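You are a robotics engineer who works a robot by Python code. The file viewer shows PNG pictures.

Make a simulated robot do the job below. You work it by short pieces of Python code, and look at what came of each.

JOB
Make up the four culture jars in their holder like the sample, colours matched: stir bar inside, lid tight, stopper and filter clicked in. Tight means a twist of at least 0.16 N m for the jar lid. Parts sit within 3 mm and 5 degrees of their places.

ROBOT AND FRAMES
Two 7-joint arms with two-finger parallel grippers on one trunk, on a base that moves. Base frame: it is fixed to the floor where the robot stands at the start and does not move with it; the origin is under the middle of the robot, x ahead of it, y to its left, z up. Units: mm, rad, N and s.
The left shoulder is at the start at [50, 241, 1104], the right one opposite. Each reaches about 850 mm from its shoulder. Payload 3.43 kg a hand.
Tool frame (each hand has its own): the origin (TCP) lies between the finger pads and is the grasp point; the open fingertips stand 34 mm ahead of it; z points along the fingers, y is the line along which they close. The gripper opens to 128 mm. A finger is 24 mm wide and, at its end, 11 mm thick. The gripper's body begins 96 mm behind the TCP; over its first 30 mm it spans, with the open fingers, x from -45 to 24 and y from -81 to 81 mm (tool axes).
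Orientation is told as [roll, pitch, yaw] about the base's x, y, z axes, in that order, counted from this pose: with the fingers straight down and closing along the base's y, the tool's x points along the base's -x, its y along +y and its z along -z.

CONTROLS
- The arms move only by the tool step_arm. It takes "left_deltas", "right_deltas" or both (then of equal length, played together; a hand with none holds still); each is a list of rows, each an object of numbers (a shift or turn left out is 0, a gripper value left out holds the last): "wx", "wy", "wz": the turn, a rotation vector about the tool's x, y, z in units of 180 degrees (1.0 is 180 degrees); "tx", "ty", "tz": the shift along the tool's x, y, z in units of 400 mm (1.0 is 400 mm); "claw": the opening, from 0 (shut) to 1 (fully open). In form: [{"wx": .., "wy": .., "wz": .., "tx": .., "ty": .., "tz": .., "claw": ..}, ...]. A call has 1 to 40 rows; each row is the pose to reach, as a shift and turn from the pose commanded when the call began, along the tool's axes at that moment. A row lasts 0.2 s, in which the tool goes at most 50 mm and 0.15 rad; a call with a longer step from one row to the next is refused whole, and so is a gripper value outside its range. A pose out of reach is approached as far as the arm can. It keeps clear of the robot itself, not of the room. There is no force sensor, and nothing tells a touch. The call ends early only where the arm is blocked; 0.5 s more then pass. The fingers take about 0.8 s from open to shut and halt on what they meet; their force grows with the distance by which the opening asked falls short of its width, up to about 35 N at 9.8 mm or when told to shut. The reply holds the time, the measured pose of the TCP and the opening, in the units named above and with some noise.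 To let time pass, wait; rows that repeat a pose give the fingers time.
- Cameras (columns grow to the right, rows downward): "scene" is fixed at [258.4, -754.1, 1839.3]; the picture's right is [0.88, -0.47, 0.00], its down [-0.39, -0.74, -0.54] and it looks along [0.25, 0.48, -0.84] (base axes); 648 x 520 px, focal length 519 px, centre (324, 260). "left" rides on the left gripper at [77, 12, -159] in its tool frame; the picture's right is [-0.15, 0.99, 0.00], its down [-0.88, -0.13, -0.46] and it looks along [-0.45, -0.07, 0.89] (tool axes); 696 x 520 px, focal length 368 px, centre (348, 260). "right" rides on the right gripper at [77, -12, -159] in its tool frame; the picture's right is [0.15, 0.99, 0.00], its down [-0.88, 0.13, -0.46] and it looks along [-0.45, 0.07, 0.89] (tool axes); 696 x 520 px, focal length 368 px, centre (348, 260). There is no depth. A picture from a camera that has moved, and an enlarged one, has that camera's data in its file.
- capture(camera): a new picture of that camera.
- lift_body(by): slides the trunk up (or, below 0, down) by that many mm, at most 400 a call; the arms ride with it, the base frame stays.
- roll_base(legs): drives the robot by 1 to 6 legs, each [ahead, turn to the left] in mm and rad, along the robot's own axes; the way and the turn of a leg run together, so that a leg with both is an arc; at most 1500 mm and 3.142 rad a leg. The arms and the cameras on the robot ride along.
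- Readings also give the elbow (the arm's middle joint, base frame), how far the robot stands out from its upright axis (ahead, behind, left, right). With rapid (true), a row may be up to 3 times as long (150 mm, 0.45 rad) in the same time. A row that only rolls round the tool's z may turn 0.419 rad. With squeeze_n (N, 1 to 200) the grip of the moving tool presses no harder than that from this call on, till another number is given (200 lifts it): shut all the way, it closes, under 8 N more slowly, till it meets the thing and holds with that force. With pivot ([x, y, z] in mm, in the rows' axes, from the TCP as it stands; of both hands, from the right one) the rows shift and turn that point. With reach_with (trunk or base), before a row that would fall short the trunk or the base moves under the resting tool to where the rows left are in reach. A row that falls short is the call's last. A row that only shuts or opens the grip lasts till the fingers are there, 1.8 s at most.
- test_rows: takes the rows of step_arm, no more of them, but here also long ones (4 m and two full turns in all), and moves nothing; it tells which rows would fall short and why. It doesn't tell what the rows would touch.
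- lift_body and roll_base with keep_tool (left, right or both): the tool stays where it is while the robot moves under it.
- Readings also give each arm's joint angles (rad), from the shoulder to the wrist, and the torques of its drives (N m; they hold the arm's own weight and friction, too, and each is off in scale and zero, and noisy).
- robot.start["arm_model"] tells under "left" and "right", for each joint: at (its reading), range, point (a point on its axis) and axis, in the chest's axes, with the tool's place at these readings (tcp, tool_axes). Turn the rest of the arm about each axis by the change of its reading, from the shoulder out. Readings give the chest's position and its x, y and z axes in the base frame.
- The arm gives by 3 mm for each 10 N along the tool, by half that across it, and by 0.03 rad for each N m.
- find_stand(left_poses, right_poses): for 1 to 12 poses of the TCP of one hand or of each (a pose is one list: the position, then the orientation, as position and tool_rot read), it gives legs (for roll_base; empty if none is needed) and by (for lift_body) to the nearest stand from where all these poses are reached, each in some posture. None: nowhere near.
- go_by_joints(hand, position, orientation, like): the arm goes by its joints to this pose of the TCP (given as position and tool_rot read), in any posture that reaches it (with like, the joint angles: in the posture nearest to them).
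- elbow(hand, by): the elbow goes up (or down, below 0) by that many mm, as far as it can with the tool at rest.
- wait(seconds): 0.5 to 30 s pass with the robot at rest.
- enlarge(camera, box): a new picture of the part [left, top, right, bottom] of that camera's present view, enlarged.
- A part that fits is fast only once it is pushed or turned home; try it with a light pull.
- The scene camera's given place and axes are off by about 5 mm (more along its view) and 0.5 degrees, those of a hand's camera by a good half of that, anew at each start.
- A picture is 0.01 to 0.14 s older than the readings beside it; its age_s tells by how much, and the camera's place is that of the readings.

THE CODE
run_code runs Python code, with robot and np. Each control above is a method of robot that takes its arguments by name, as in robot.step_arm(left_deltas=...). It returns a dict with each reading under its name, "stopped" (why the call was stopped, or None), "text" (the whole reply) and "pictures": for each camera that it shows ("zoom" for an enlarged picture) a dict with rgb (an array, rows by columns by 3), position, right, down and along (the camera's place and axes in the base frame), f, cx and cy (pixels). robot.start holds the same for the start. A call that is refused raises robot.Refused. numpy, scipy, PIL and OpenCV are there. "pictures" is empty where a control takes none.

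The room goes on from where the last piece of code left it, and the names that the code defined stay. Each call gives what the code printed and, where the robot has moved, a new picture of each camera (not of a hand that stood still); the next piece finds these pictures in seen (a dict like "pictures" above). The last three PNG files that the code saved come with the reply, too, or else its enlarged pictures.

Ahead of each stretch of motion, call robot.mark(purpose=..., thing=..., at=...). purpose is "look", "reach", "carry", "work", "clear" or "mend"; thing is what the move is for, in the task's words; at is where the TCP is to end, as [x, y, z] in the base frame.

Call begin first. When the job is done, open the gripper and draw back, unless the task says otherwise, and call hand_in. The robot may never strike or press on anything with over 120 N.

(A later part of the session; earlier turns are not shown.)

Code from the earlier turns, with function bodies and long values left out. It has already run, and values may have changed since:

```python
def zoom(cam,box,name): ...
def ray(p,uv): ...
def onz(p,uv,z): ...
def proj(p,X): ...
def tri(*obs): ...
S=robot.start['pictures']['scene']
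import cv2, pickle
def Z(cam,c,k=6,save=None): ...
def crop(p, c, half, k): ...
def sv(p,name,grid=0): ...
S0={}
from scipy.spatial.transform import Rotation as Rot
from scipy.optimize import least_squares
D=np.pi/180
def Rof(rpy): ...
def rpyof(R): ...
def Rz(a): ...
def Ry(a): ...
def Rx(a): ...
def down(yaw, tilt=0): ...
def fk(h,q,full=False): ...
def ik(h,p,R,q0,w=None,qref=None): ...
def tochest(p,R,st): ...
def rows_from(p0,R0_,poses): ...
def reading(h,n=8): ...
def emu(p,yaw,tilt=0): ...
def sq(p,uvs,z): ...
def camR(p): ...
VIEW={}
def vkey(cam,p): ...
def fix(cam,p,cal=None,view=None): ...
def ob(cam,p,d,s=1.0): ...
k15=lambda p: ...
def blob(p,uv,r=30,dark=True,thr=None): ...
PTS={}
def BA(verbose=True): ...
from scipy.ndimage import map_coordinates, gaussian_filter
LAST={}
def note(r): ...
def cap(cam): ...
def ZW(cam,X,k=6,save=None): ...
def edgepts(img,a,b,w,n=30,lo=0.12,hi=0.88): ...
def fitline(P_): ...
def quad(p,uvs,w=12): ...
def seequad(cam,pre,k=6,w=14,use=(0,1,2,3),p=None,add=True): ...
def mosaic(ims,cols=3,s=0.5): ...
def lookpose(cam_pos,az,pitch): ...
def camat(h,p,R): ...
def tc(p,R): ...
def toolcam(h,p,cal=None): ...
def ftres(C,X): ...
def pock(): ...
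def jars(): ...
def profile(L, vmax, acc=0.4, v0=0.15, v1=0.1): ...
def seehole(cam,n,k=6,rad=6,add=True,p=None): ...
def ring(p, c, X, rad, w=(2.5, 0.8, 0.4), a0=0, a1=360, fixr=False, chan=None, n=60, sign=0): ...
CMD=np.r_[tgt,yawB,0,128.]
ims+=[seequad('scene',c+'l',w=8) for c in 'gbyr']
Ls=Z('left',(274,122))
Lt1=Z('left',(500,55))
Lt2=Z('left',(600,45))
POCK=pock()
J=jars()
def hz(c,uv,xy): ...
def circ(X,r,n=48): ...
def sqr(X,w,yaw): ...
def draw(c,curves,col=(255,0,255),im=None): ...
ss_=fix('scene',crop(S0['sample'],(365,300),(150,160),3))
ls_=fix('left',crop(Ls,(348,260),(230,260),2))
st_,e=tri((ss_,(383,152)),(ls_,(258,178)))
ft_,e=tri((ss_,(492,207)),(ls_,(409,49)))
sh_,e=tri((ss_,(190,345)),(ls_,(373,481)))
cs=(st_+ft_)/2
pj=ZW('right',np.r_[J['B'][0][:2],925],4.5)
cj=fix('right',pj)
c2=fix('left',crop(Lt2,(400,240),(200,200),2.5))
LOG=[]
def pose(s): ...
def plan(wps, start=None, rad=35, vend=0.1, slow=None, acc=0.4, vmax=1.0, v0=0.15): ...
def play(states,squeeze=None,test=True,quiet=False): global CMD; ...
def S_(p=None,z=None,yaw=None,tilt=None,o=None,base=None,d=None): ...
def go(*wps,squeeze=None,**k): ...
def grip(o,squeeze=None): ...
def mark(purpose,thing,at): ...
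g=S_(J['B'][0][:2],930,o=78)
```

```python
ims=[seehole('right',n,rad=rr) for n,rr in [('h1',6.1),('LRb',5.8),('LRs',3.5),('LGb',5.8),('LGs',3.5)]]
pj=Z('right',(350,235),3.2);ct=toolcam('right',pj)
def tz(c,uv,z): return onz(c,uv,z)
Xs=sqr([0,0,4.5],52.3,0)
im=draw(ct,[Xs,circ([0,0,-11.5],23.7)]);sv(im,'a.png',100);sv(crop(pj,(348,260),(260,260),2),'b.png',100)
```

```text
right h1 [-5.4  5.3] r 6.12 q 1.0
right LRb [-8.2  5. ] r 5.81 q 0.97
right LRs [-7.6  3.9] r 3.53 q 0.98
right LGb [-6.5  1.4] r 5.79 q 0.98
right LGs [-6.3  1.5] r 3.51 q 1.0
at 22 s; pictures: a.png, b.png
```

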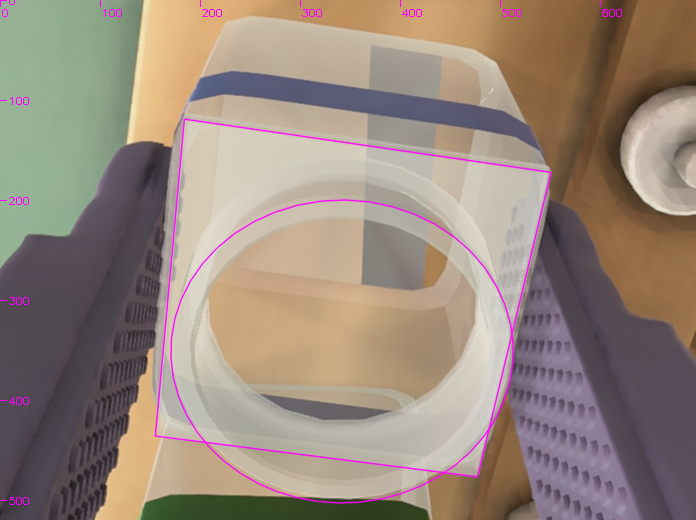

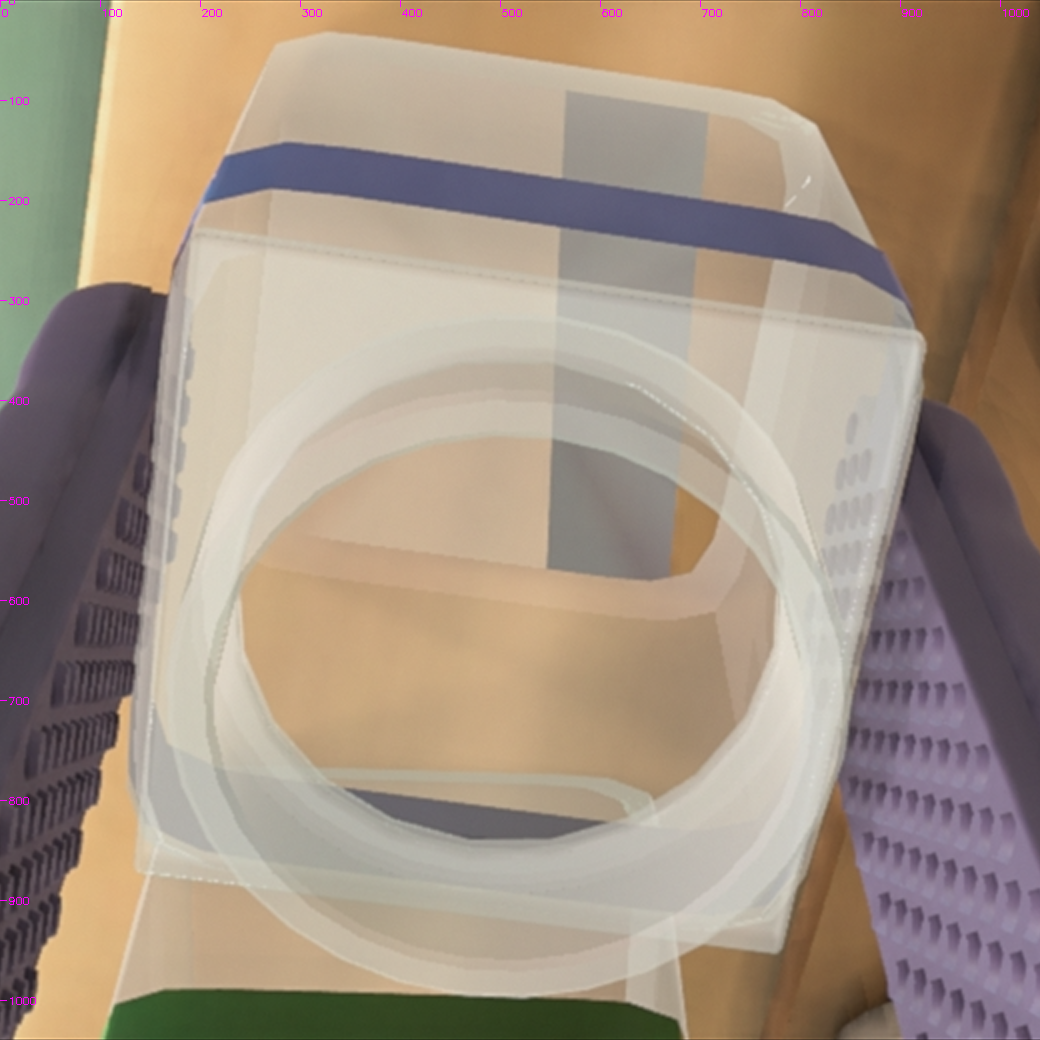

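```python
s=BA();POCK=pock();J=jars()
dv=POCK['R']-POCK['G'];HY=np.arctan2(dv[1],dv[0])-np.pi/2;print(POCK,HY/D,np.linalg.norm(PTS['G_fl']-PTS['G_nl']),np.linalg.norm(PTS['G_fl']-PTS['G_fr']),PTS['G_flb'])
YH=HY-np.pi/2
t=S_(POCK['B'][:2],957,yaw=YH);mark('carry','blue culture jar',S_(z=932,base=t))
go(S_(z=995),S_(z=995,base=t),t,rad=[35,30])
def jarlines(X,yaw,zb):
    return [sqr(np.r_[X[:2],zb],56,yaw),sqr(np.r_[X[:2],zb+67],52.3,yaw),circ(np.r_[X[:2],zb+83],23.7)]
def pocklines(k): return [sqr(POCK[k],57.7,HY)]
def jarcheck(k):
    pL=fix('left',ZW('left',POCK[k]+[0,0,35],4));pR=fix('right',ZW('right',POCK[k]+[0,0,10],3.5))
    zb=CMD[2]-71.5
    ims=[]
    for c in (pL,pR):
        im=draw(c,pocklines(k),(0,255,255));ims.append(draw(c,jarlines(CMD,CMD[3],zb),im=im))
    sv(mosaic(ims+[pL,pR],2,1),'a.png')
    return pL,pR
pL,pR=jarcheck('B')
```

```text
scene [ 4.01 -2.16 -8.29] [-0.15  0.16  0.37] sd [1.37 1.74 1.43] [0.09 0.07 0.05]
left [ 0.39 -1.26  2.65] [-0.05  0.34 -0.07] sd [0.25 0.34 0.71] [0.06 0.05 0.05]
right [ 0.4  -0.56  3.64] [ 0.14 -0.05 -0.17] sd [0.25 0.35 0.65] [0.06 0.06 0.05]
planes {'H': 879.7, 'rack': 868.4, 'ftop': 884.1, 'sh': 925.6, 'lid': 874.5, 'st': 874.4, 'bar': 863.3} cost 49.3 604
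{'G': array([495.05,  10.44, 879.65]), 'B': array([478.57,  90.91, 879.65]), 'Y': array([462.18, 171.3 , 879.63]), 'R': array([445.74, 251.77, 879.62])} 11.546697400163458 57.89321647567111 57.65481106841754 [517.3   44.32 860.24]
rows 16 dt 3.7 cmd [478.57  90.91 957.  ] -78.5 err [ 0.83 -2.01 -1.1 ] [-0.1  -0.08  0.3 ] open 55.3 q [ 1.49  0.43 -1.41  1.59 -1.65  1.7   0.01] tq [13.55  0.16  6.84  0.21 -0.05 -0.05 -0.03] chest z 1174.6
at 26 s; pictures: scene, right, a.png
```

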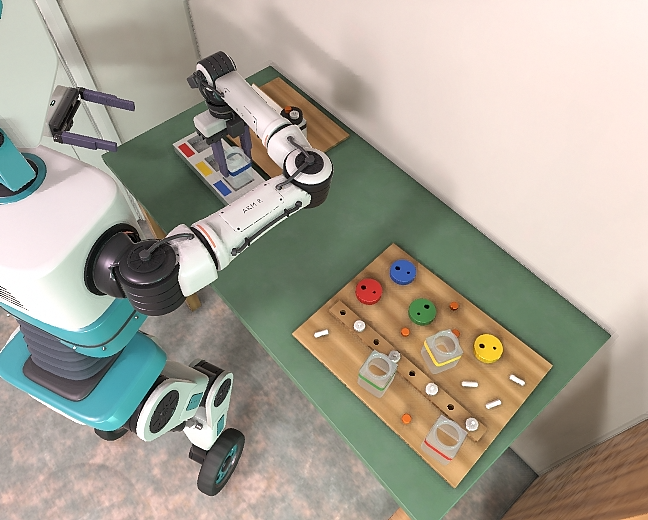

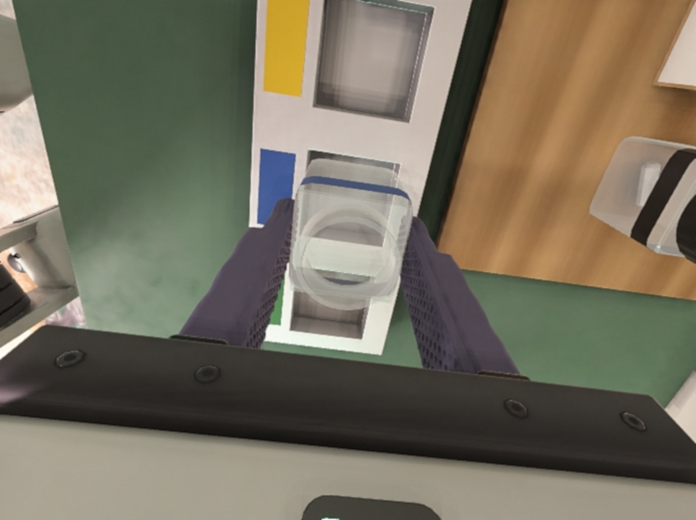

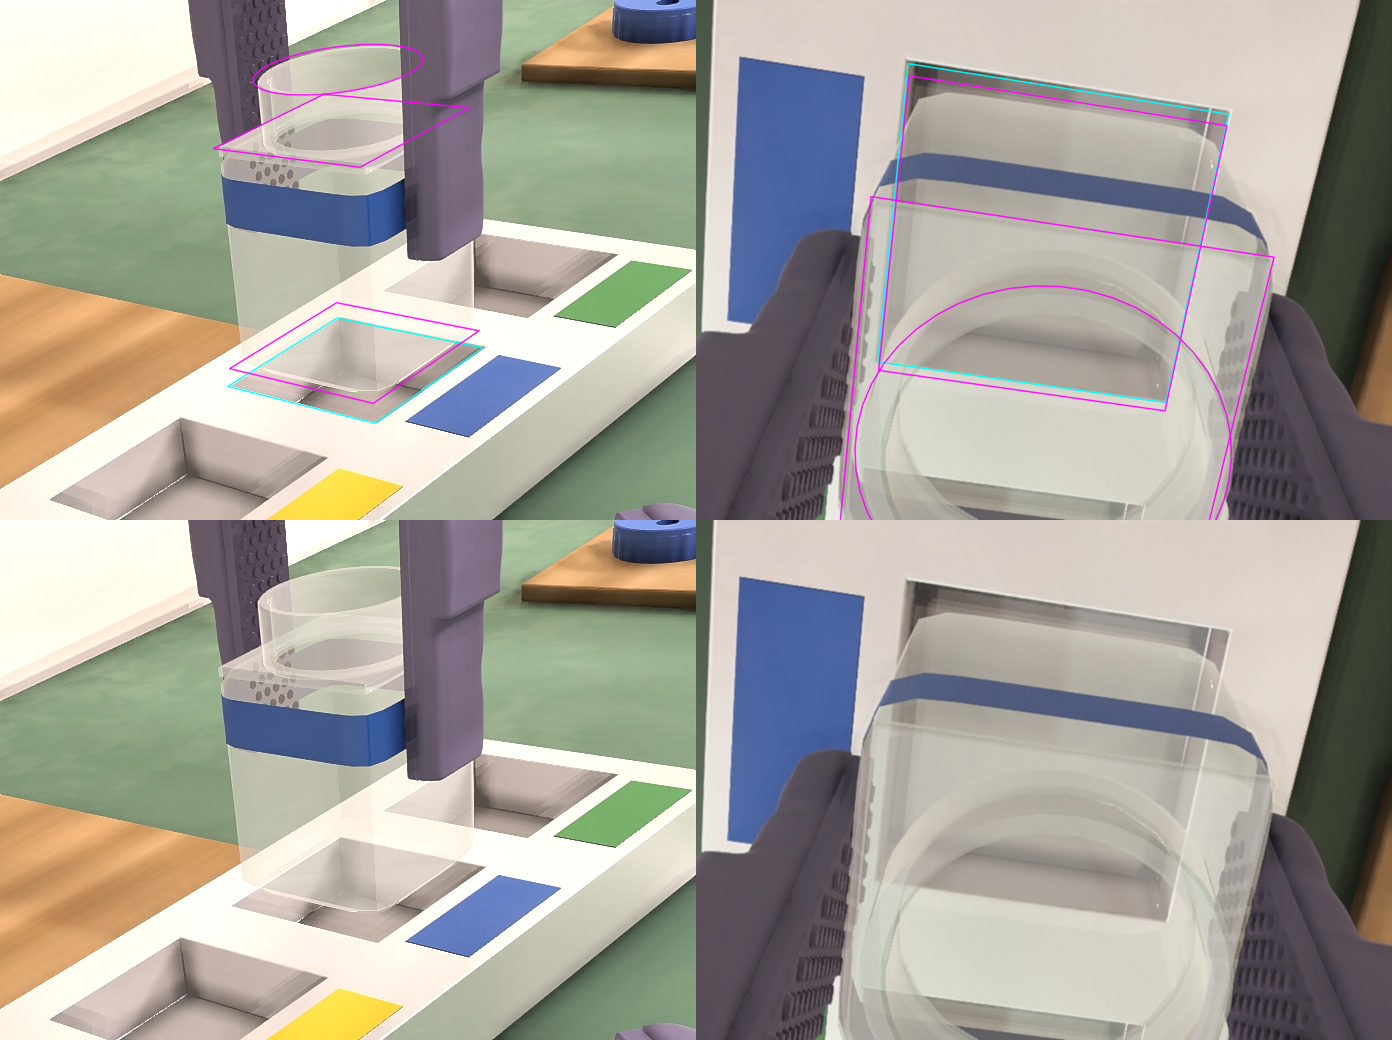

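```python
def holdersegs():
    S_l=[]
    for c in 'gbyr':
        X=np.array([PTS[c+'l_'+k] for k in ('nr','fr','fl','nl','nr')]);S_l+=[(X[i],X[i+1]) for i in range(4)]
        X=sqr(POCK[c.upper()],57.75,HY);S_l+=[(X[i],X[i+1]) for i in range(4)]
    return S_l
def track(cam,pics,pts,tans,sp=1.2,sr=0.0025,wins=(3.0,1.2,0.6),store=True,thr=6):
    # pose of the camera from known 3-D edge points (with tangents) in several enlargements of one view
    v=np.zeros(6);imgs=[gaussian_filter(p['rgb'].astype(float),(1,1,0)) for p in pics]
    for w in wins:
        M=[]
        for j,(p,img) in enumerate(zip(pics,imgs)):
            c=fix(cam,p,view=v);U=proj(c,pts);T=proj(c,pts+tans*0.5)-U;T/=np.linalg.norm(T,axis=1)[:,None];N=np.stack([-T[:,1],T[:,0]],1)
            px=c['f']/((pts-c['position'])@c['along'])
            for i in range(len(pts)):
                if px[i]<=0: continue
                W=max(w*px[i],3);s=np.arange(-W,W+.01,0.5);Q=U[i]+s[:,None]*N[i]-0.5
                if Q.min()<1 or Q[:,0].max()>img.shape[1]-2 or Q[:,1].max()>img.shape[0]-2: continue
                val=np.stack([map_coordinates(img[...,k],[Q[:,1],Q[:,0]],order=1) for k in range(3)],1)
                g=np.linalg.norm(np.gradient(val,axis=0),axis=1)*2;k=np.argmax(g)
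                if g[k]<thr or k<1 or k>len(g)-2: continue
                jj=slice(max(k-3,0),k+4);M.append((j,i,U[i]+N[i]*(s[jj]@g[jj]**2/np.sum(g[jj]**2)),N[i],px[i]))
        if len(M)<10: print('track: too few');return v,0
        J_=np.array([m[0] for m in M]);I=np.array([m[1] for m in M]);U=np.array([m[2] for m in M]);N=np.array([m[3] for m in M]);PX=np.array([m[4] for m in M])
        def res(v,pr=True):
            r=np.zeros(len(M))
            for j,p in enumerate(pics):
                k=J_==j
                if k.any(): r[k]=((proj(fix(cam,p,view=v),pts[I[k]])-U[k])*N[k]).sum(1)/PX[k]
            if not pr: return r
            sc=w/5;return np.r_[np.sign(r)*np.sqrt(np.log1p((r/sc)**2))*np.sqrt(30/len(M))*sc/0.12,v[:3]/sp,v[3:]/sr]
        v=least_squares(res,v,x_scale=[1,1,1,.003,.003,.003]).x
    r=res(v,False);q=(np.abs(r)<0.2)
    if store: VIEW[vkey(cam,pics[0])]=v
    print('track',cam,'shift',v[:3],'turn',v[3:]/D,'n',len(M),'inl',int(q.sum()),'rms %.2f'%np.sqrt(np.mean(r[q]**2)))
    return v,q.sum()
def segpts(segs,step=4):
    P_=[];T=[]
    for a,b in segs:
        L=np.linalg.norm(b-a)
        for t in np.arange(2.5,L-2,step): P_.append(a+(b-a)*t/L);T.append((b-a)/L)
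    return np.array(P_),np.array(T)
def toolpose(cam,p):
    c=fix(cam,p);Rc=np.array([c['right'],c['down'],c['along']]).T
    tcm=toolcam(cam,p);Rm=np.array([tcm['right'],tcm['down'],tcm['along']]).T
    R=Rc@Rm.T;return c['position']-R@tcm['position'],R
def trackholder(cam='right',keys='GBYR',k=3.5):
    base=fix(cam,cap(cam));pics=[]
    for c in keys:
        X=POCK[c]-Rz(HY)@[14,0,0];u=proj(base,X)
        if (X-base['position'])@base['along']>0 and -40<u[0]<736 and -60<u[1]<370: pics.append(Z(cam,u,k))
    v,n=track(cam,pics,*segpts(holdersegs()))
    return pics
pics=trackholder()
p,R=toolpose('right',pics[0]);print('true tool',p,rpyof(R)/D,'reading',LAST['right']['p'],rpyof(LAST['right']['R'])/D,'cmd',CMD[:3],CMD[3]/D)
print(toolpose('right',dict(pics[0],position=pics[0]['position']+[0.11,0,0])))
sv(mosaic([draw(fix('right',p),[np.array(s) for s in holdersegs()]) for p in pics],2,1),'a.png')
```

```text
track right shift [ 0.37 -0.44 -1.  ] turn [-0.08 -0.02  0.09] n 245 inl 202 rms 0.10
true tool [479.71  89.39 955.26] [ -0.11  -0.07 -78.13] reading [479.4  88.9 955.9] [  0.06  -0.11 -78.15] cmd [478.57  90.91 957.  ] -78.45330259983653
(array([479.46,  89.83, 956.26]), array([[-0.2 ,  0.98, -0.  ],
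       [ 0.98,  0.2 , -0.  ],
       [ 0.  , -0.  , -1.  ]]))
at 26 s; pictures: a.png
```

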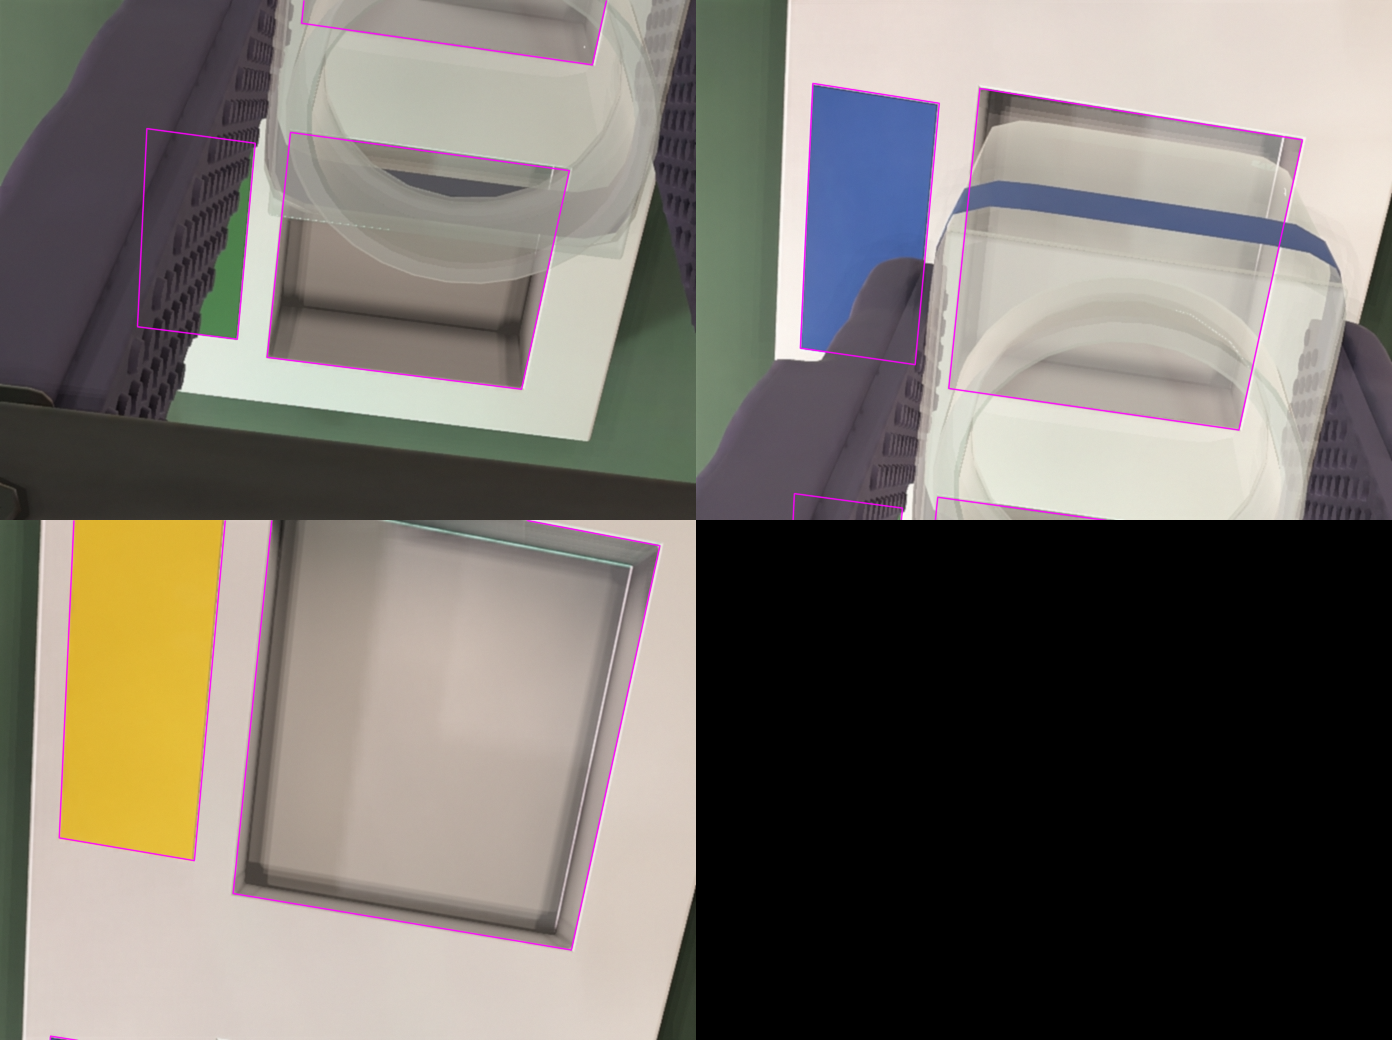

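```python
def inhand_sq(pc,uvs):
    ct=toolcam('right',pc);M=np.array([[26.15,-26.15,0],[26.15,26.15,0],[-26.15,26.15,0],[-26.15,-26.15,0]])
    f=least_squares(lambda x: np.r_[(proj(ct,M@Rz(x[3]).T+x[:3])-np.array(uvs)).ravel()/2,(x[2]-4.5)/0.7],[0,0,4.5,0])
    return f.x,np.abs(f.fun).max()
x,e=inhand_sq(crop(pj,(348,260),(260,260),2),[(192,229),(925,333),(780,952),(136,870)]);print(x,x[3]/D,e)
JOFF=x.copy()
def jarerr(k,keys='GBYR'):
    pics=trackholder(keys=keys);p,R=toolpose('right',pics[0])
    bot=p+R@np.array([JOFF[0],JOFF[1],JOFF[2]+67])
    ey=(rpyof(R)[2]-JOFF[3]-YH+np.pi)%(2*np.pi)-np.pi
    e=bot-POCK[k];print('jar bottom - pocket',e,'holder axes',(Rz(-HY)@e)[:2],'yaw',round(ey/D,2),'tool-cmd',p-CMD[:3],'tilt',rpyof(R)[:2]/D)
    return e,ey
e,ey=jarerr('B')
go(S_(d=[-e[0],-e[1],-(e[2]-2)],yaw=CMD[3]-ey))
e,ey=jarerr('B')
```

```text
[ 0.8  -0.11  3.86 -0.  ] -0.19130394549181562 1.8133006407344965
track right shift [ 0.37 -0.44 -1.02] turn [-0.08 -0.02  0.08] n 244 inl 205 rms 0.10
jar bottom - pocket [ 0.75 -0.88  4.74] holder axes [ 0.56 -1.01] yaw 0.51 tool-cmd [ 1.15 -1.52 -1.76] tilt [-0.11 -0.08]
rows 1 dt 0.4 cmd [477.82  91.79 954.26] -79.0 err [-0.02 -1.99 -1.16] [-0.09 -0.13  0.24] open 55.3 q [ 1.48  0.43 -1.41  1.59 -1.65  1.7   0.02] tq [13.86 -0.53  6.9   0.6  -0.08 -0.03  0.04] chest z 1174.6
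track right shift [-0.27  0.51 -0.17] turn [-0.05 -0.01  0.1 ] n 237 inl 202 rms 0.09
jar bottom - pocket [-0.65  0.24  2.3 ] holder axes [-0.59  0.36] yaw 0.03 tool-cmd [ 0.51 -1.31 -1.46] tilt [-0.12 -0.05]
at 26 s; pictures: scene, 169_zoom.png, 170_zoom.png, 171_zoom.png
```

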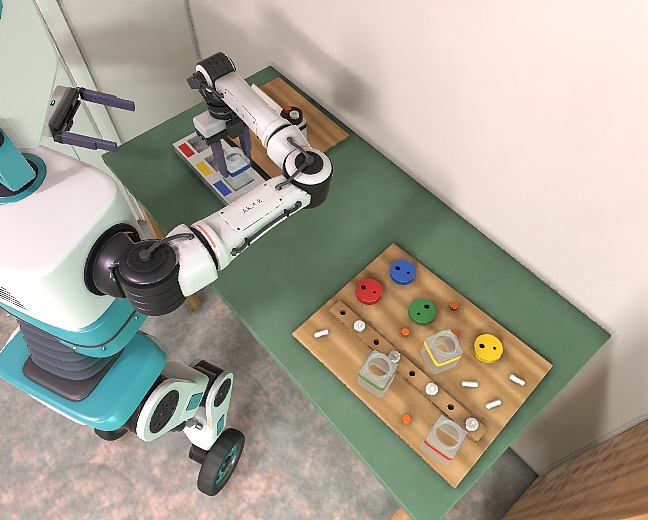

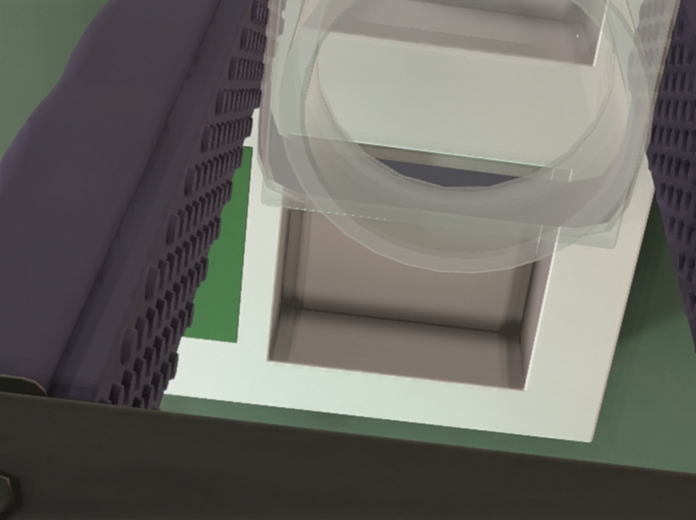

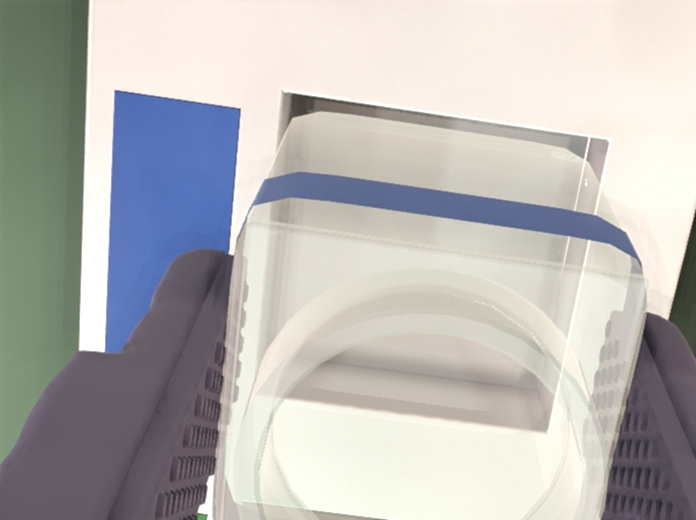

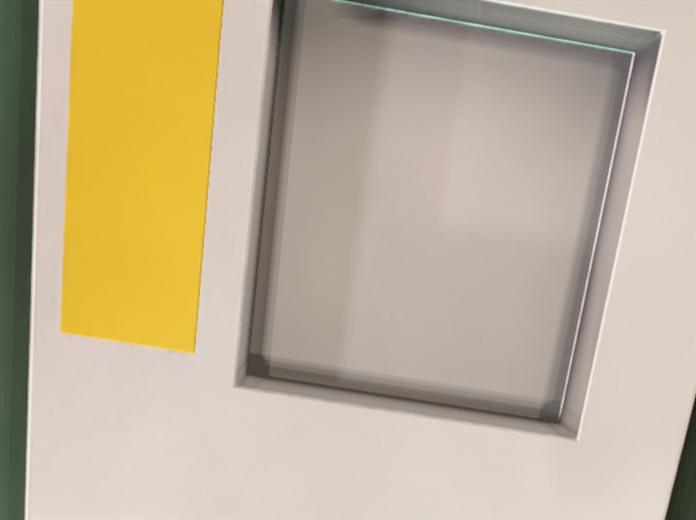

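```python
go(S_(d=[-e[0],-e[1],-2]),S_(d=[-e[0],-e[1],-8]),rad=1,vmax=0.15)
e,ey=jarerr('B')
sv(ZW('left',POCK['B']+[0,0,30],4),'a.png')
```

```text
rows 2 dt 0.9 cmd [478.47  91.55 946.26] -79.0 err [-0.37 -0.35  0.04] [-0.09 -0.13  0.24] open 55.3 q [ 1.47  0.43 -1.42  1.58 -1.66  1.69  0.01] tq [14.27 -0.24  6.81  0.74 -0.04 -0.03  0.05] chest z 1174.6
track right shift [-1.23  0.42 -0.3 ] turn [-0.01  0.    0.06] n 220 inl 204 rms 0.10
jar bottom - pocket [ 0.29  1.22 -5.14] holder axes [0.53 1.13] yaw 0.0 tool-cmd [ 0.82 -0.05 -0.9 ] tilt [-0.14 -0.08]
at 27 s; pictures: scene, right, a.png
```

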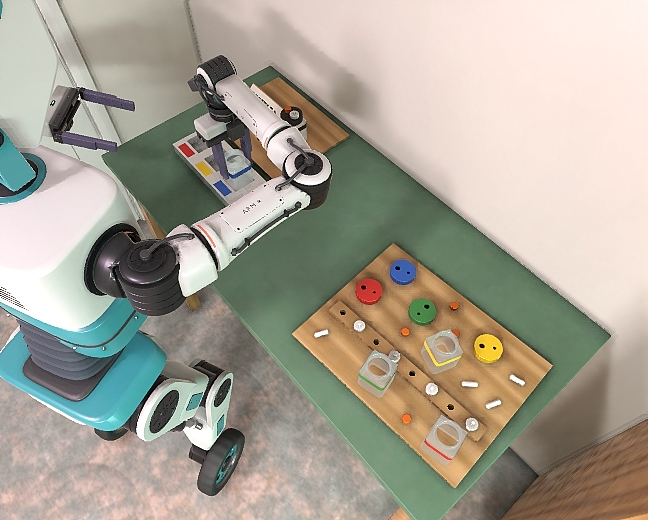

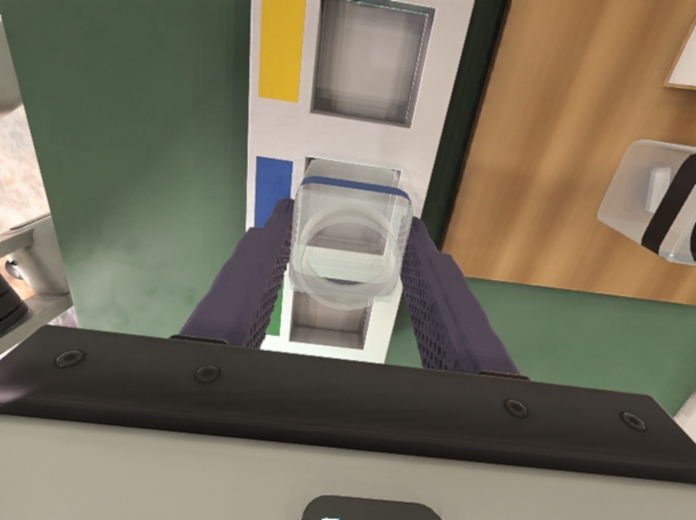

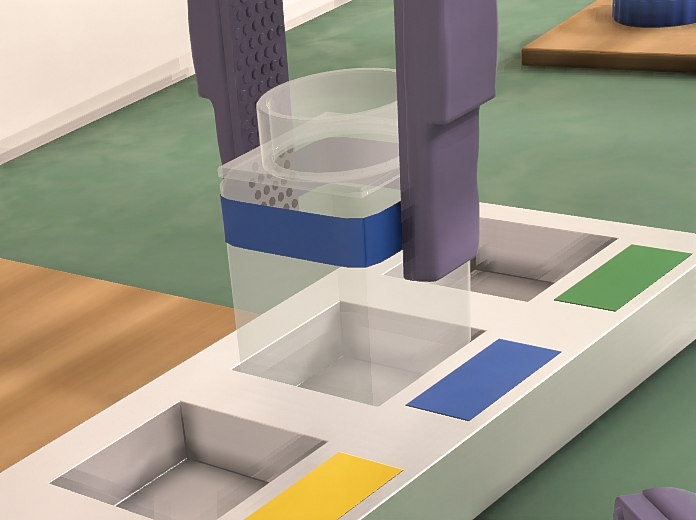

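```python
go(S_(d=[-0.3,-1.0,-14.3]),vmax=0.2)
e,ey=jarerr('B')
sv(ZW('left',POCK['B']+[0,0,30],4),'a.png')
```

```text
rows 2 dt 0.8 cmd [478.17  90.55 931.96] -79.0 err [ 1.13 -0.05 -0.96] [-0.09 -0.13  0.24] open 55.3 q [ 1.45  0.43 -1.43  1.58 -1.68  1.66  0.01] tq [13.81 -0.02  6.79  0.84 -0.07 -0.03  0.05] chest z 1174.6
track right shift [ 0.45 -1.64 -0.27] turn [0.04 0.02 0.09] n 212 inl 184 rms 0.09
jar bottom - pocket [  0.49  -0.04 -19.76] holder axes [ 0.48 -0.13] yaw 0.01 tool-cmd [ 1.38 -0.42 -1.22] tilt [-0.17  0.02]
at 28 s; pictures: scene, right, a.png
```

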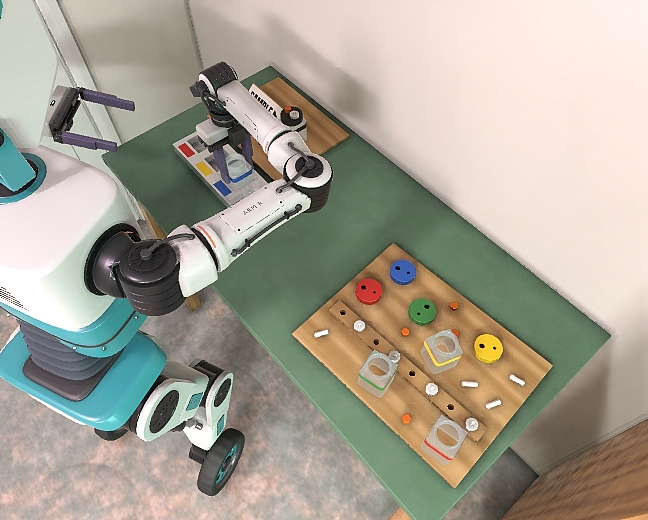

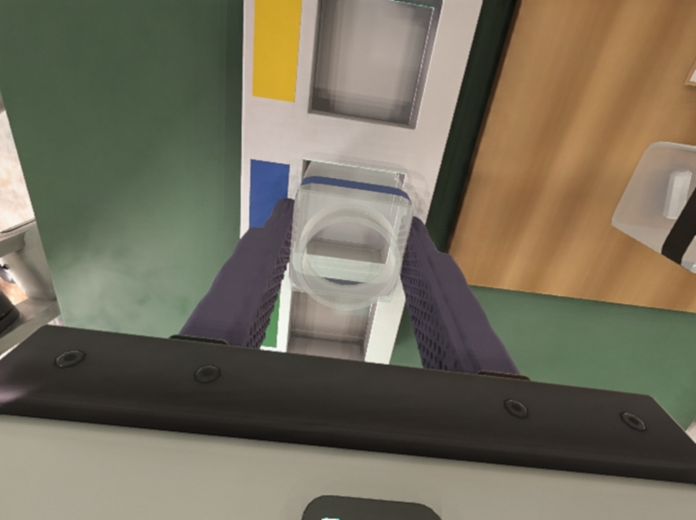

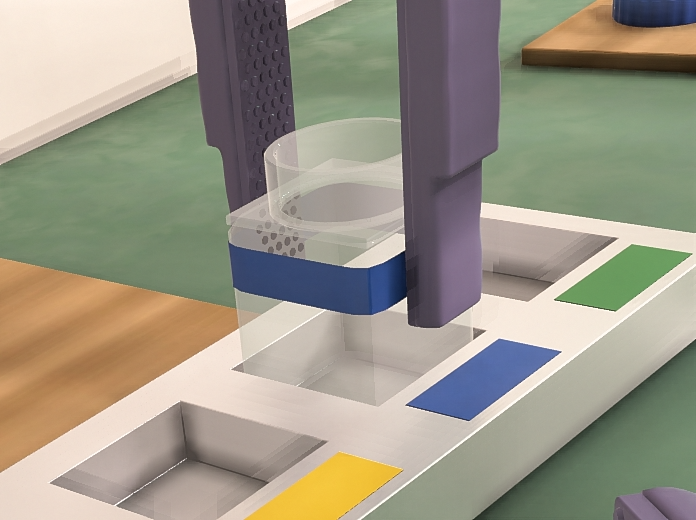

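```python
def bandx(p):
    ct=toolcam('right',p);img=gaussian_filter(p['rgb'].astype(float),(1,1,0));out=[]
    for z in (11.5,24.5):
        a,b=proj(ct,[[28.6,-20,z],[28.6,20,z]]);E=edgepts(img,a,b,9,30,0,1);l,q=fitline(E)
        X=np.array([onz(ct,u,z) for u in E if abs(l@np.r_[u,1])<0.8]);c=np.polyfit(X[:,1],X[:,0],1);out.append((c[1],-c[0],q))
    return np.array(out)
BREF=bandx(pj);JREF=JOFF.copy();print(BREF)
def jarinhand():
    global JOFF
    p=Z('right',(350,235),3.2);b=bandx(p);d=(b-BREF)
    JOFF=JREF+[d[:,0].mean(),0,0,d[:,1].mean()];print('band',d[:,0],d[:,1]/D,b[:,2],'JOFF',JOFF[:3],JOFF[3]/D)
    return draw(toolcam('right',p),[sqr(JOFF[:3],52.3,JOFF[3])])
NAME=dict(B='blue',G='green',Y='yellow',R='red')
def fetchjar(k,yaw,zc=995):
    mark('clear',NAME[last]+' culture jar',S_(z=zc));grip(78)
    g=S_(J[k][0][:2],930,yaw=yaw,o=78);mark('reach',NAME[k]+' culture jar',g)
    go(S_(z=zc),S_(z=zc,base=g),g,rad=[22,25],slow=(20,16))
    grip(0,squeeze=20)
    sv(jarinhand(),'a.png')
last='B'
fetchjar('G',(J['G'][2]-90)*D)
```

```text
[[28.77 -0.    0.93]
 [28.92  0.    0.93]]
rows 1 dt 0.8 cmd [478.17  90.55 931.96] -79.0 err [ 1.13  0.05 -0.96] [ 0.07 -0.05 -0.05] open 78.3 q [ 1.45  0.43 -1.43  1.58 -1.68  1.66  0.02] tq [13.98 -0.37  6.7   0.53 -0.01  0.    0.01] chest z 1174.6
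rows 20 dt 4.5 cmd [ 514.36 -498.99  930.  ] -63.8 err [-1.06 -0.11  1.3 ] [0.18 0.03 0.36] open 78.3 q [ 1.49  2.25 -1.58  2.01 -1.55  1.48 -1.63] tq [-2.44  1.14  6.22 -0.03 -0.11 -0.06  0.05] chest z 1177.5
rows 1 dt 2.0 cmd [ 514.36 -498.99  930.  ] -63.8 err [-0.96 -0.11  1.3 ] [0.23 0.05 0.02] open 54.8 q [ 1.48  2.25 -1.58  2.01 -1.55  1.48 -1.63] tq [-2.27  0.43  6.46 -0.31 -0.01  0.04  0.  ] chest z 1177.5
band [1.01 0.95] [0.14 0.15] [0.97 0.97] JOFF [ 1.78 -0.11  3.86] -0.04589088689928031
at 35 s; pictures: scene, right, a.png
```

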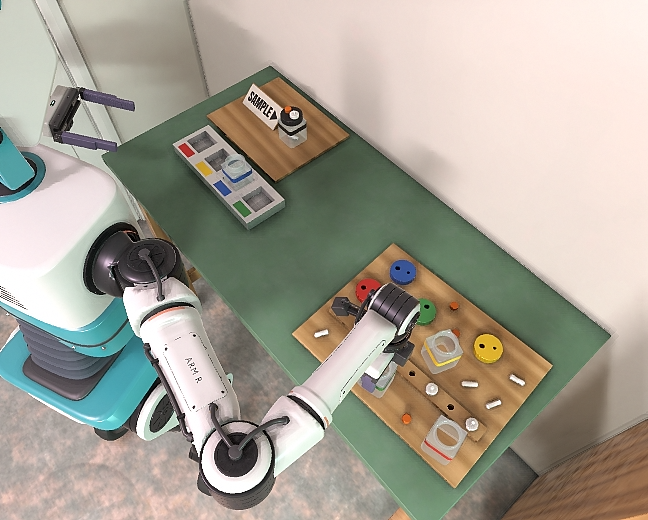

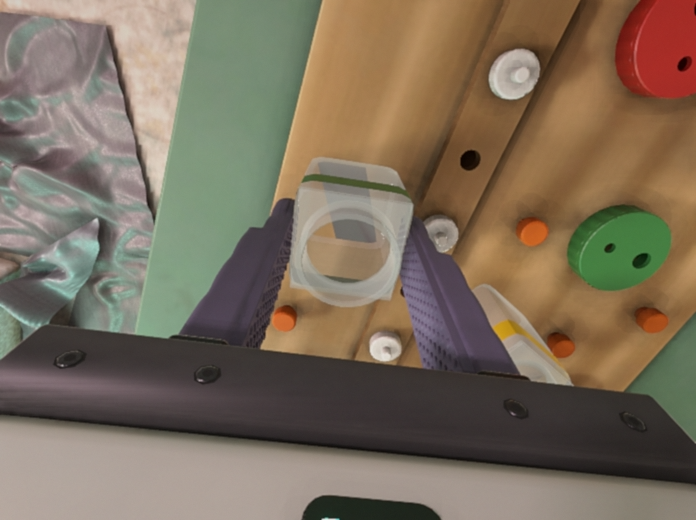

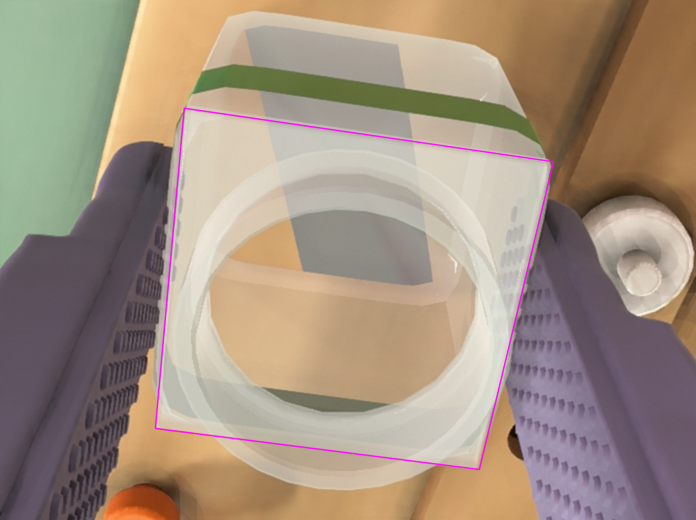

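```python
def carryjar(k,zc=990,via=None):
    R=down(YH+JOFF[3]);off=R@np.array([JOFF[0],JOFF[1],JOFF[2]+67])
    t=S_(POCK[k]-off+[-0.8,0.5,6.5],yaw=YH+JOFF[3]);mark('carry',NAME[k]+' culture jar',S_(z=932,base=t))
    w=[S_(z=zc)]+(via or [])+[S_(z=zc,base=t),t]
    go(*w,rad=[30]+[80]*len(via or [])+[25],slow=(12,7))
    return jarerr(k)
e,ey=carryjar('G')
sv(ZW('left',POCK['G']+[0,0,30],4),'a.png')
```

```text
rows 17 dt 3.7 cmd [494.71   9.21 957.01] -78.5 err [ 0.69 -0.31 -0.21] [-0.04 -0.07  0.  ] open 54.8 q [ 1.44  0.69 -1.36  1.83 -1.64  1.72 -0.01] tq [12.77  0.61  7.1   0.59 -0.06 -0.04  0.03] chest z 1177.6
track right shift [ 1.93 -0.63 -0.72] turn [ 0.03 -0.02 -0.01] n 130 inl 120 rms 0.10
jar bottom - pocket [0.78 0.38 6.02] holder axes [0.84 0.21] yaw 0.01 tool-cmd [ 1.59  0.11 -0.47] tilt [-0.04 -0.18]
at 39 s; pictures: scene, right, a.png
```

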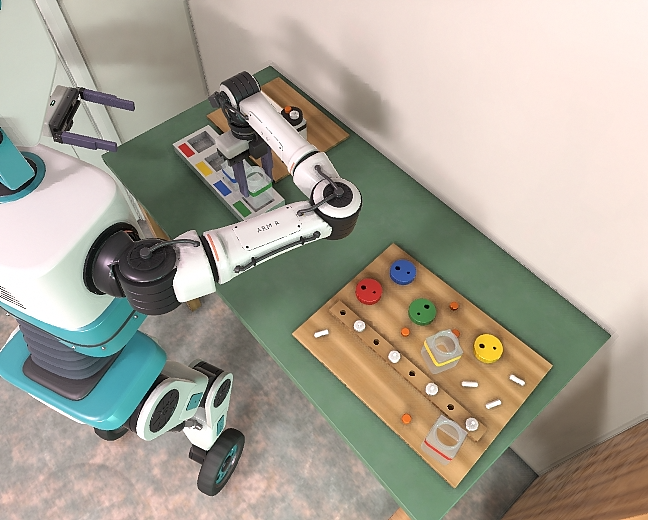

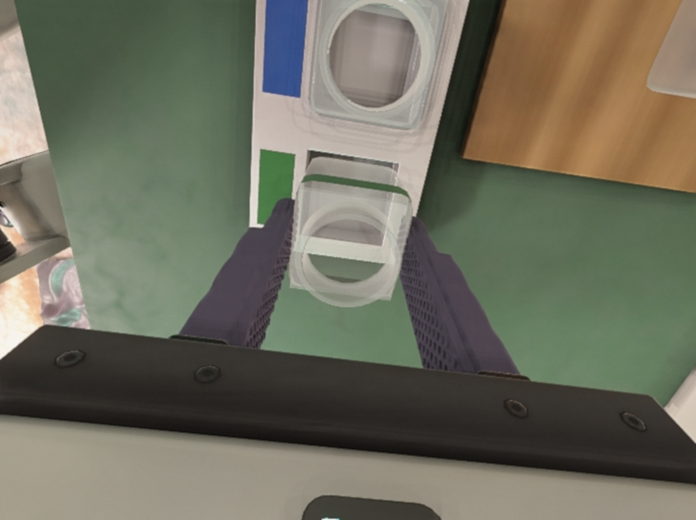

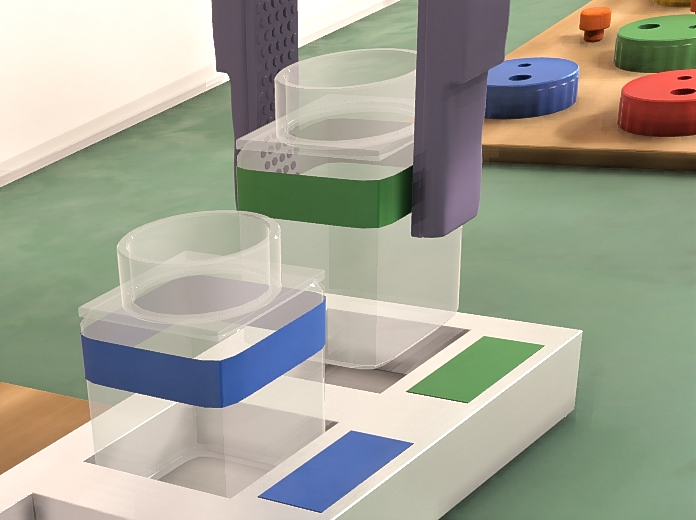

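```python
def seatjar(k,e,ey):
    z0=e[2];c=np.array([-e[0],-e[1],0])*0.9
    go(S_(d=c+[0,0,-(z0-2.5)],yaw=CMD[3]-ey),S_(d=c+[0,0,-(z0+5)],yaw=CMD[3]-ey),rad=1,vmax=0.12)
    e,ey=jarerr(k)
    assert e[2]<-3.3,'jar not entering'
    go(S_(d=[-e[0]*0.7,-e[1]*0.7,-19.9-e[2]]),vmax=0.2)
    e,ey=jarerr(k)
    sv(ZW('left',POCK[k]+[0,0,30],4),'a.png')
seatjar('G',e,ey)
```

```text
rows 3 dt 1.0 cmd [494.01   8.87 945.99] -78.5 err [-0.31  0.53  2.61] [-0.33 -0.12  0.13] open 54.8 q [ 1.43  0.69 -1.37  1.83 -1.65  1.71 -0.01] tq [10.3   0.41  5.45  0.07 -0.06 -0.16 -0.02] chest z 1177.7
track right shift [ 1.39  0.54 -0.33] turn [ 0.   -0.02  0.06] n 123 inl 100 rms 0.07
jar bottom - pocket [-0.21 -0.5  -2.83] holder axes [-0.31 -0.45] yaw 0.1 tool-cmd [ 1.27 -0.35  1.7 ] tilt [-0.02 -0.25]
Traceback (most recent call last):
  File "code34", line 10, in <module>
    seatjar('G',e,ey)
    ~~~~~~~^^^^^^^^^^
  File "code34", line 6, in seatjar
    assert e[2]<-3.3,'jar not entering'
           ^^^^^^^^^
AssertionError: jar not entering
at 40 s; pictures: scene, right, 208_zoom.png, 209_zoom.png
```

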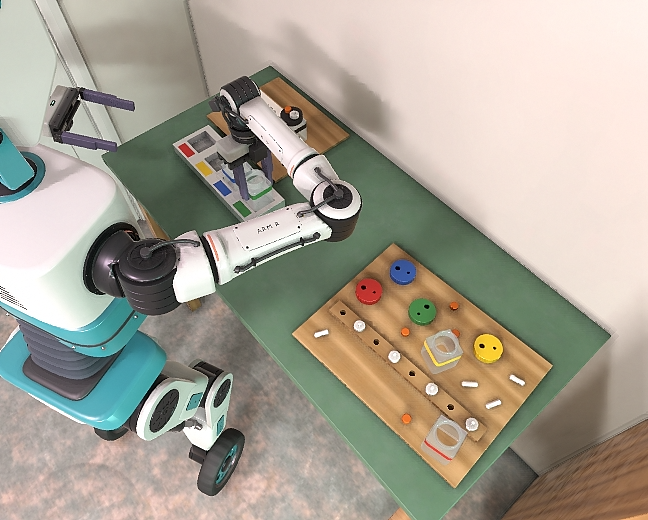

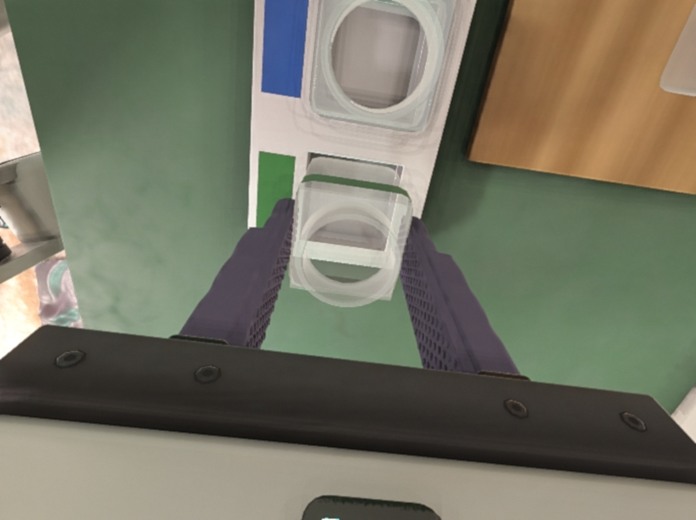

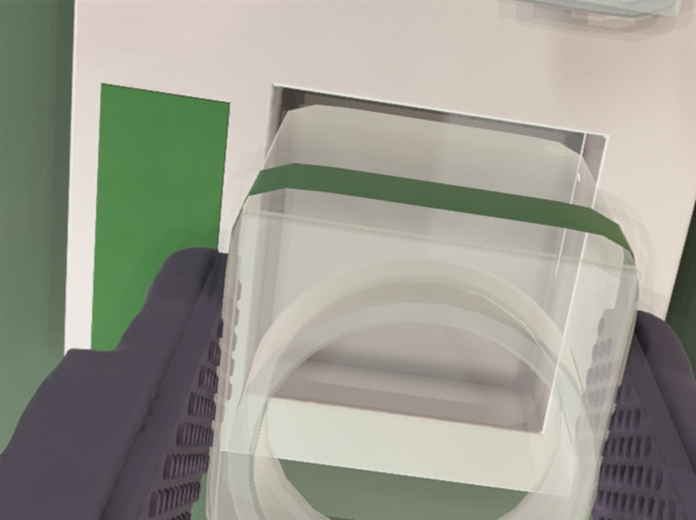

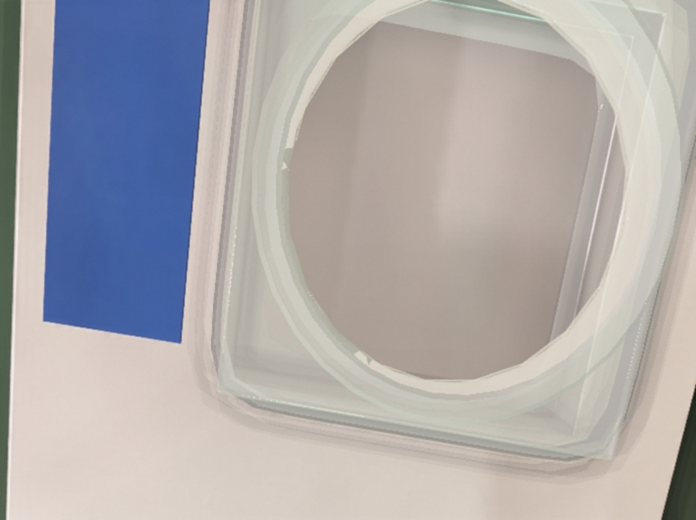

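```python
pL=fix('left',ZW('left',POCK['G']+[0,0,10],6));sv(crop(pL,(348,260),(260,200),2),'a.png',100)
pR=fix('right',Z('right',(352,175),6));sv(pR,'b.png',100)
sv(Z('scene',proj(fix('scene',S),POCK['G']+[0,0,20])),'c.png')
print(jarinhand().shape)
```

```text
band [1.   0.95] [0.14 0.07] [0.97 0.97] JOFF [ 1.78 -0.11  3.86] -0.08680973219486471
(520, 696, 3)
at 40 s; pictures: a.png, b.png, c.png
```

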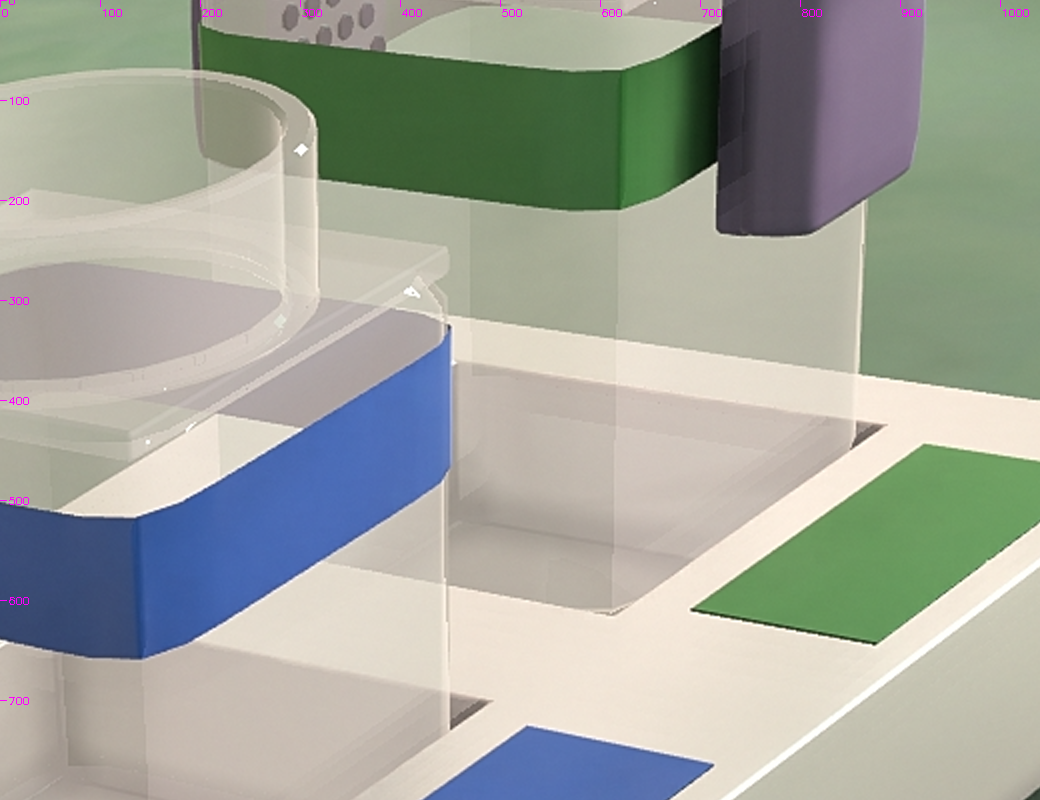

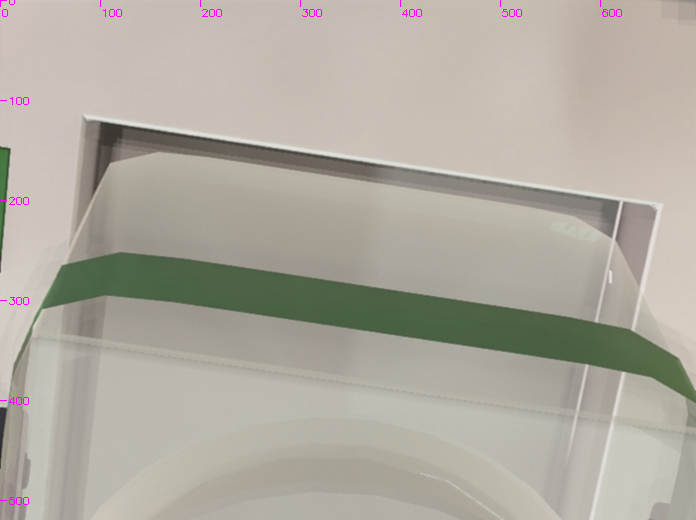

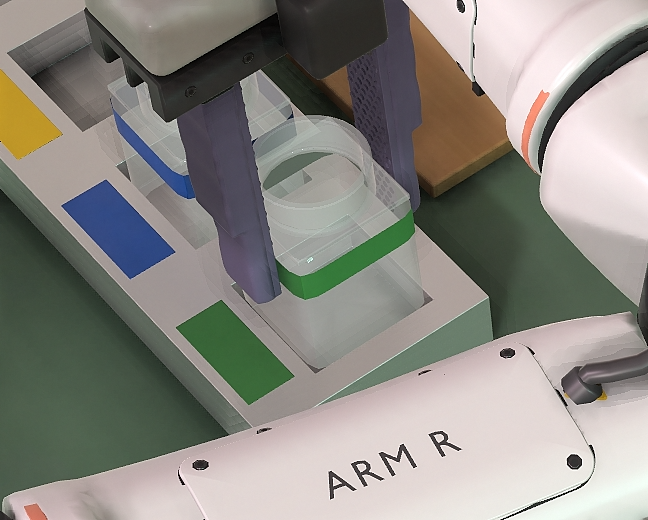

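```python
mark('mend','green culture jar',S_(z=932))
c=Rz(HY)@[0.3,1.5,0]
go(S_(d=[0,0,3]),S_(d=c+[0,0,3]),S_(d=c+[0,0,-2]),rad=0.7,vmax=0.08)
e,ey=jarerr('G')
sv(Z('right',(352,175),6),'a.png',100)
```

```text
rows 3 dt 1.0 cmd [494.    10.4  943.99] -78.5 err [-0.1   0.3   0.61] [-0.01 -0.24  0.08] open 54.8 q [ 1.42  0.69 -1.38  1.84 -1.66  1.7  -0.01] tq [12.24  0.7   6.69  0.63 -0.09 -0.06  0.05] chest z 1177.6
track right shift [0.51 0.14 0.04] turn [0.02 0.01 0.03] n 130 inl 109 rms 0.08
jar bottom - pocket [-0.52  0.97 -6.21] holder axes [-0.32  1.05] yaw 0.1 tool-cmd [ 1.02 -0.67  0.32] tilt [-0.03 -0.03]
at 41 s; pictures: scene, right, a.png
```

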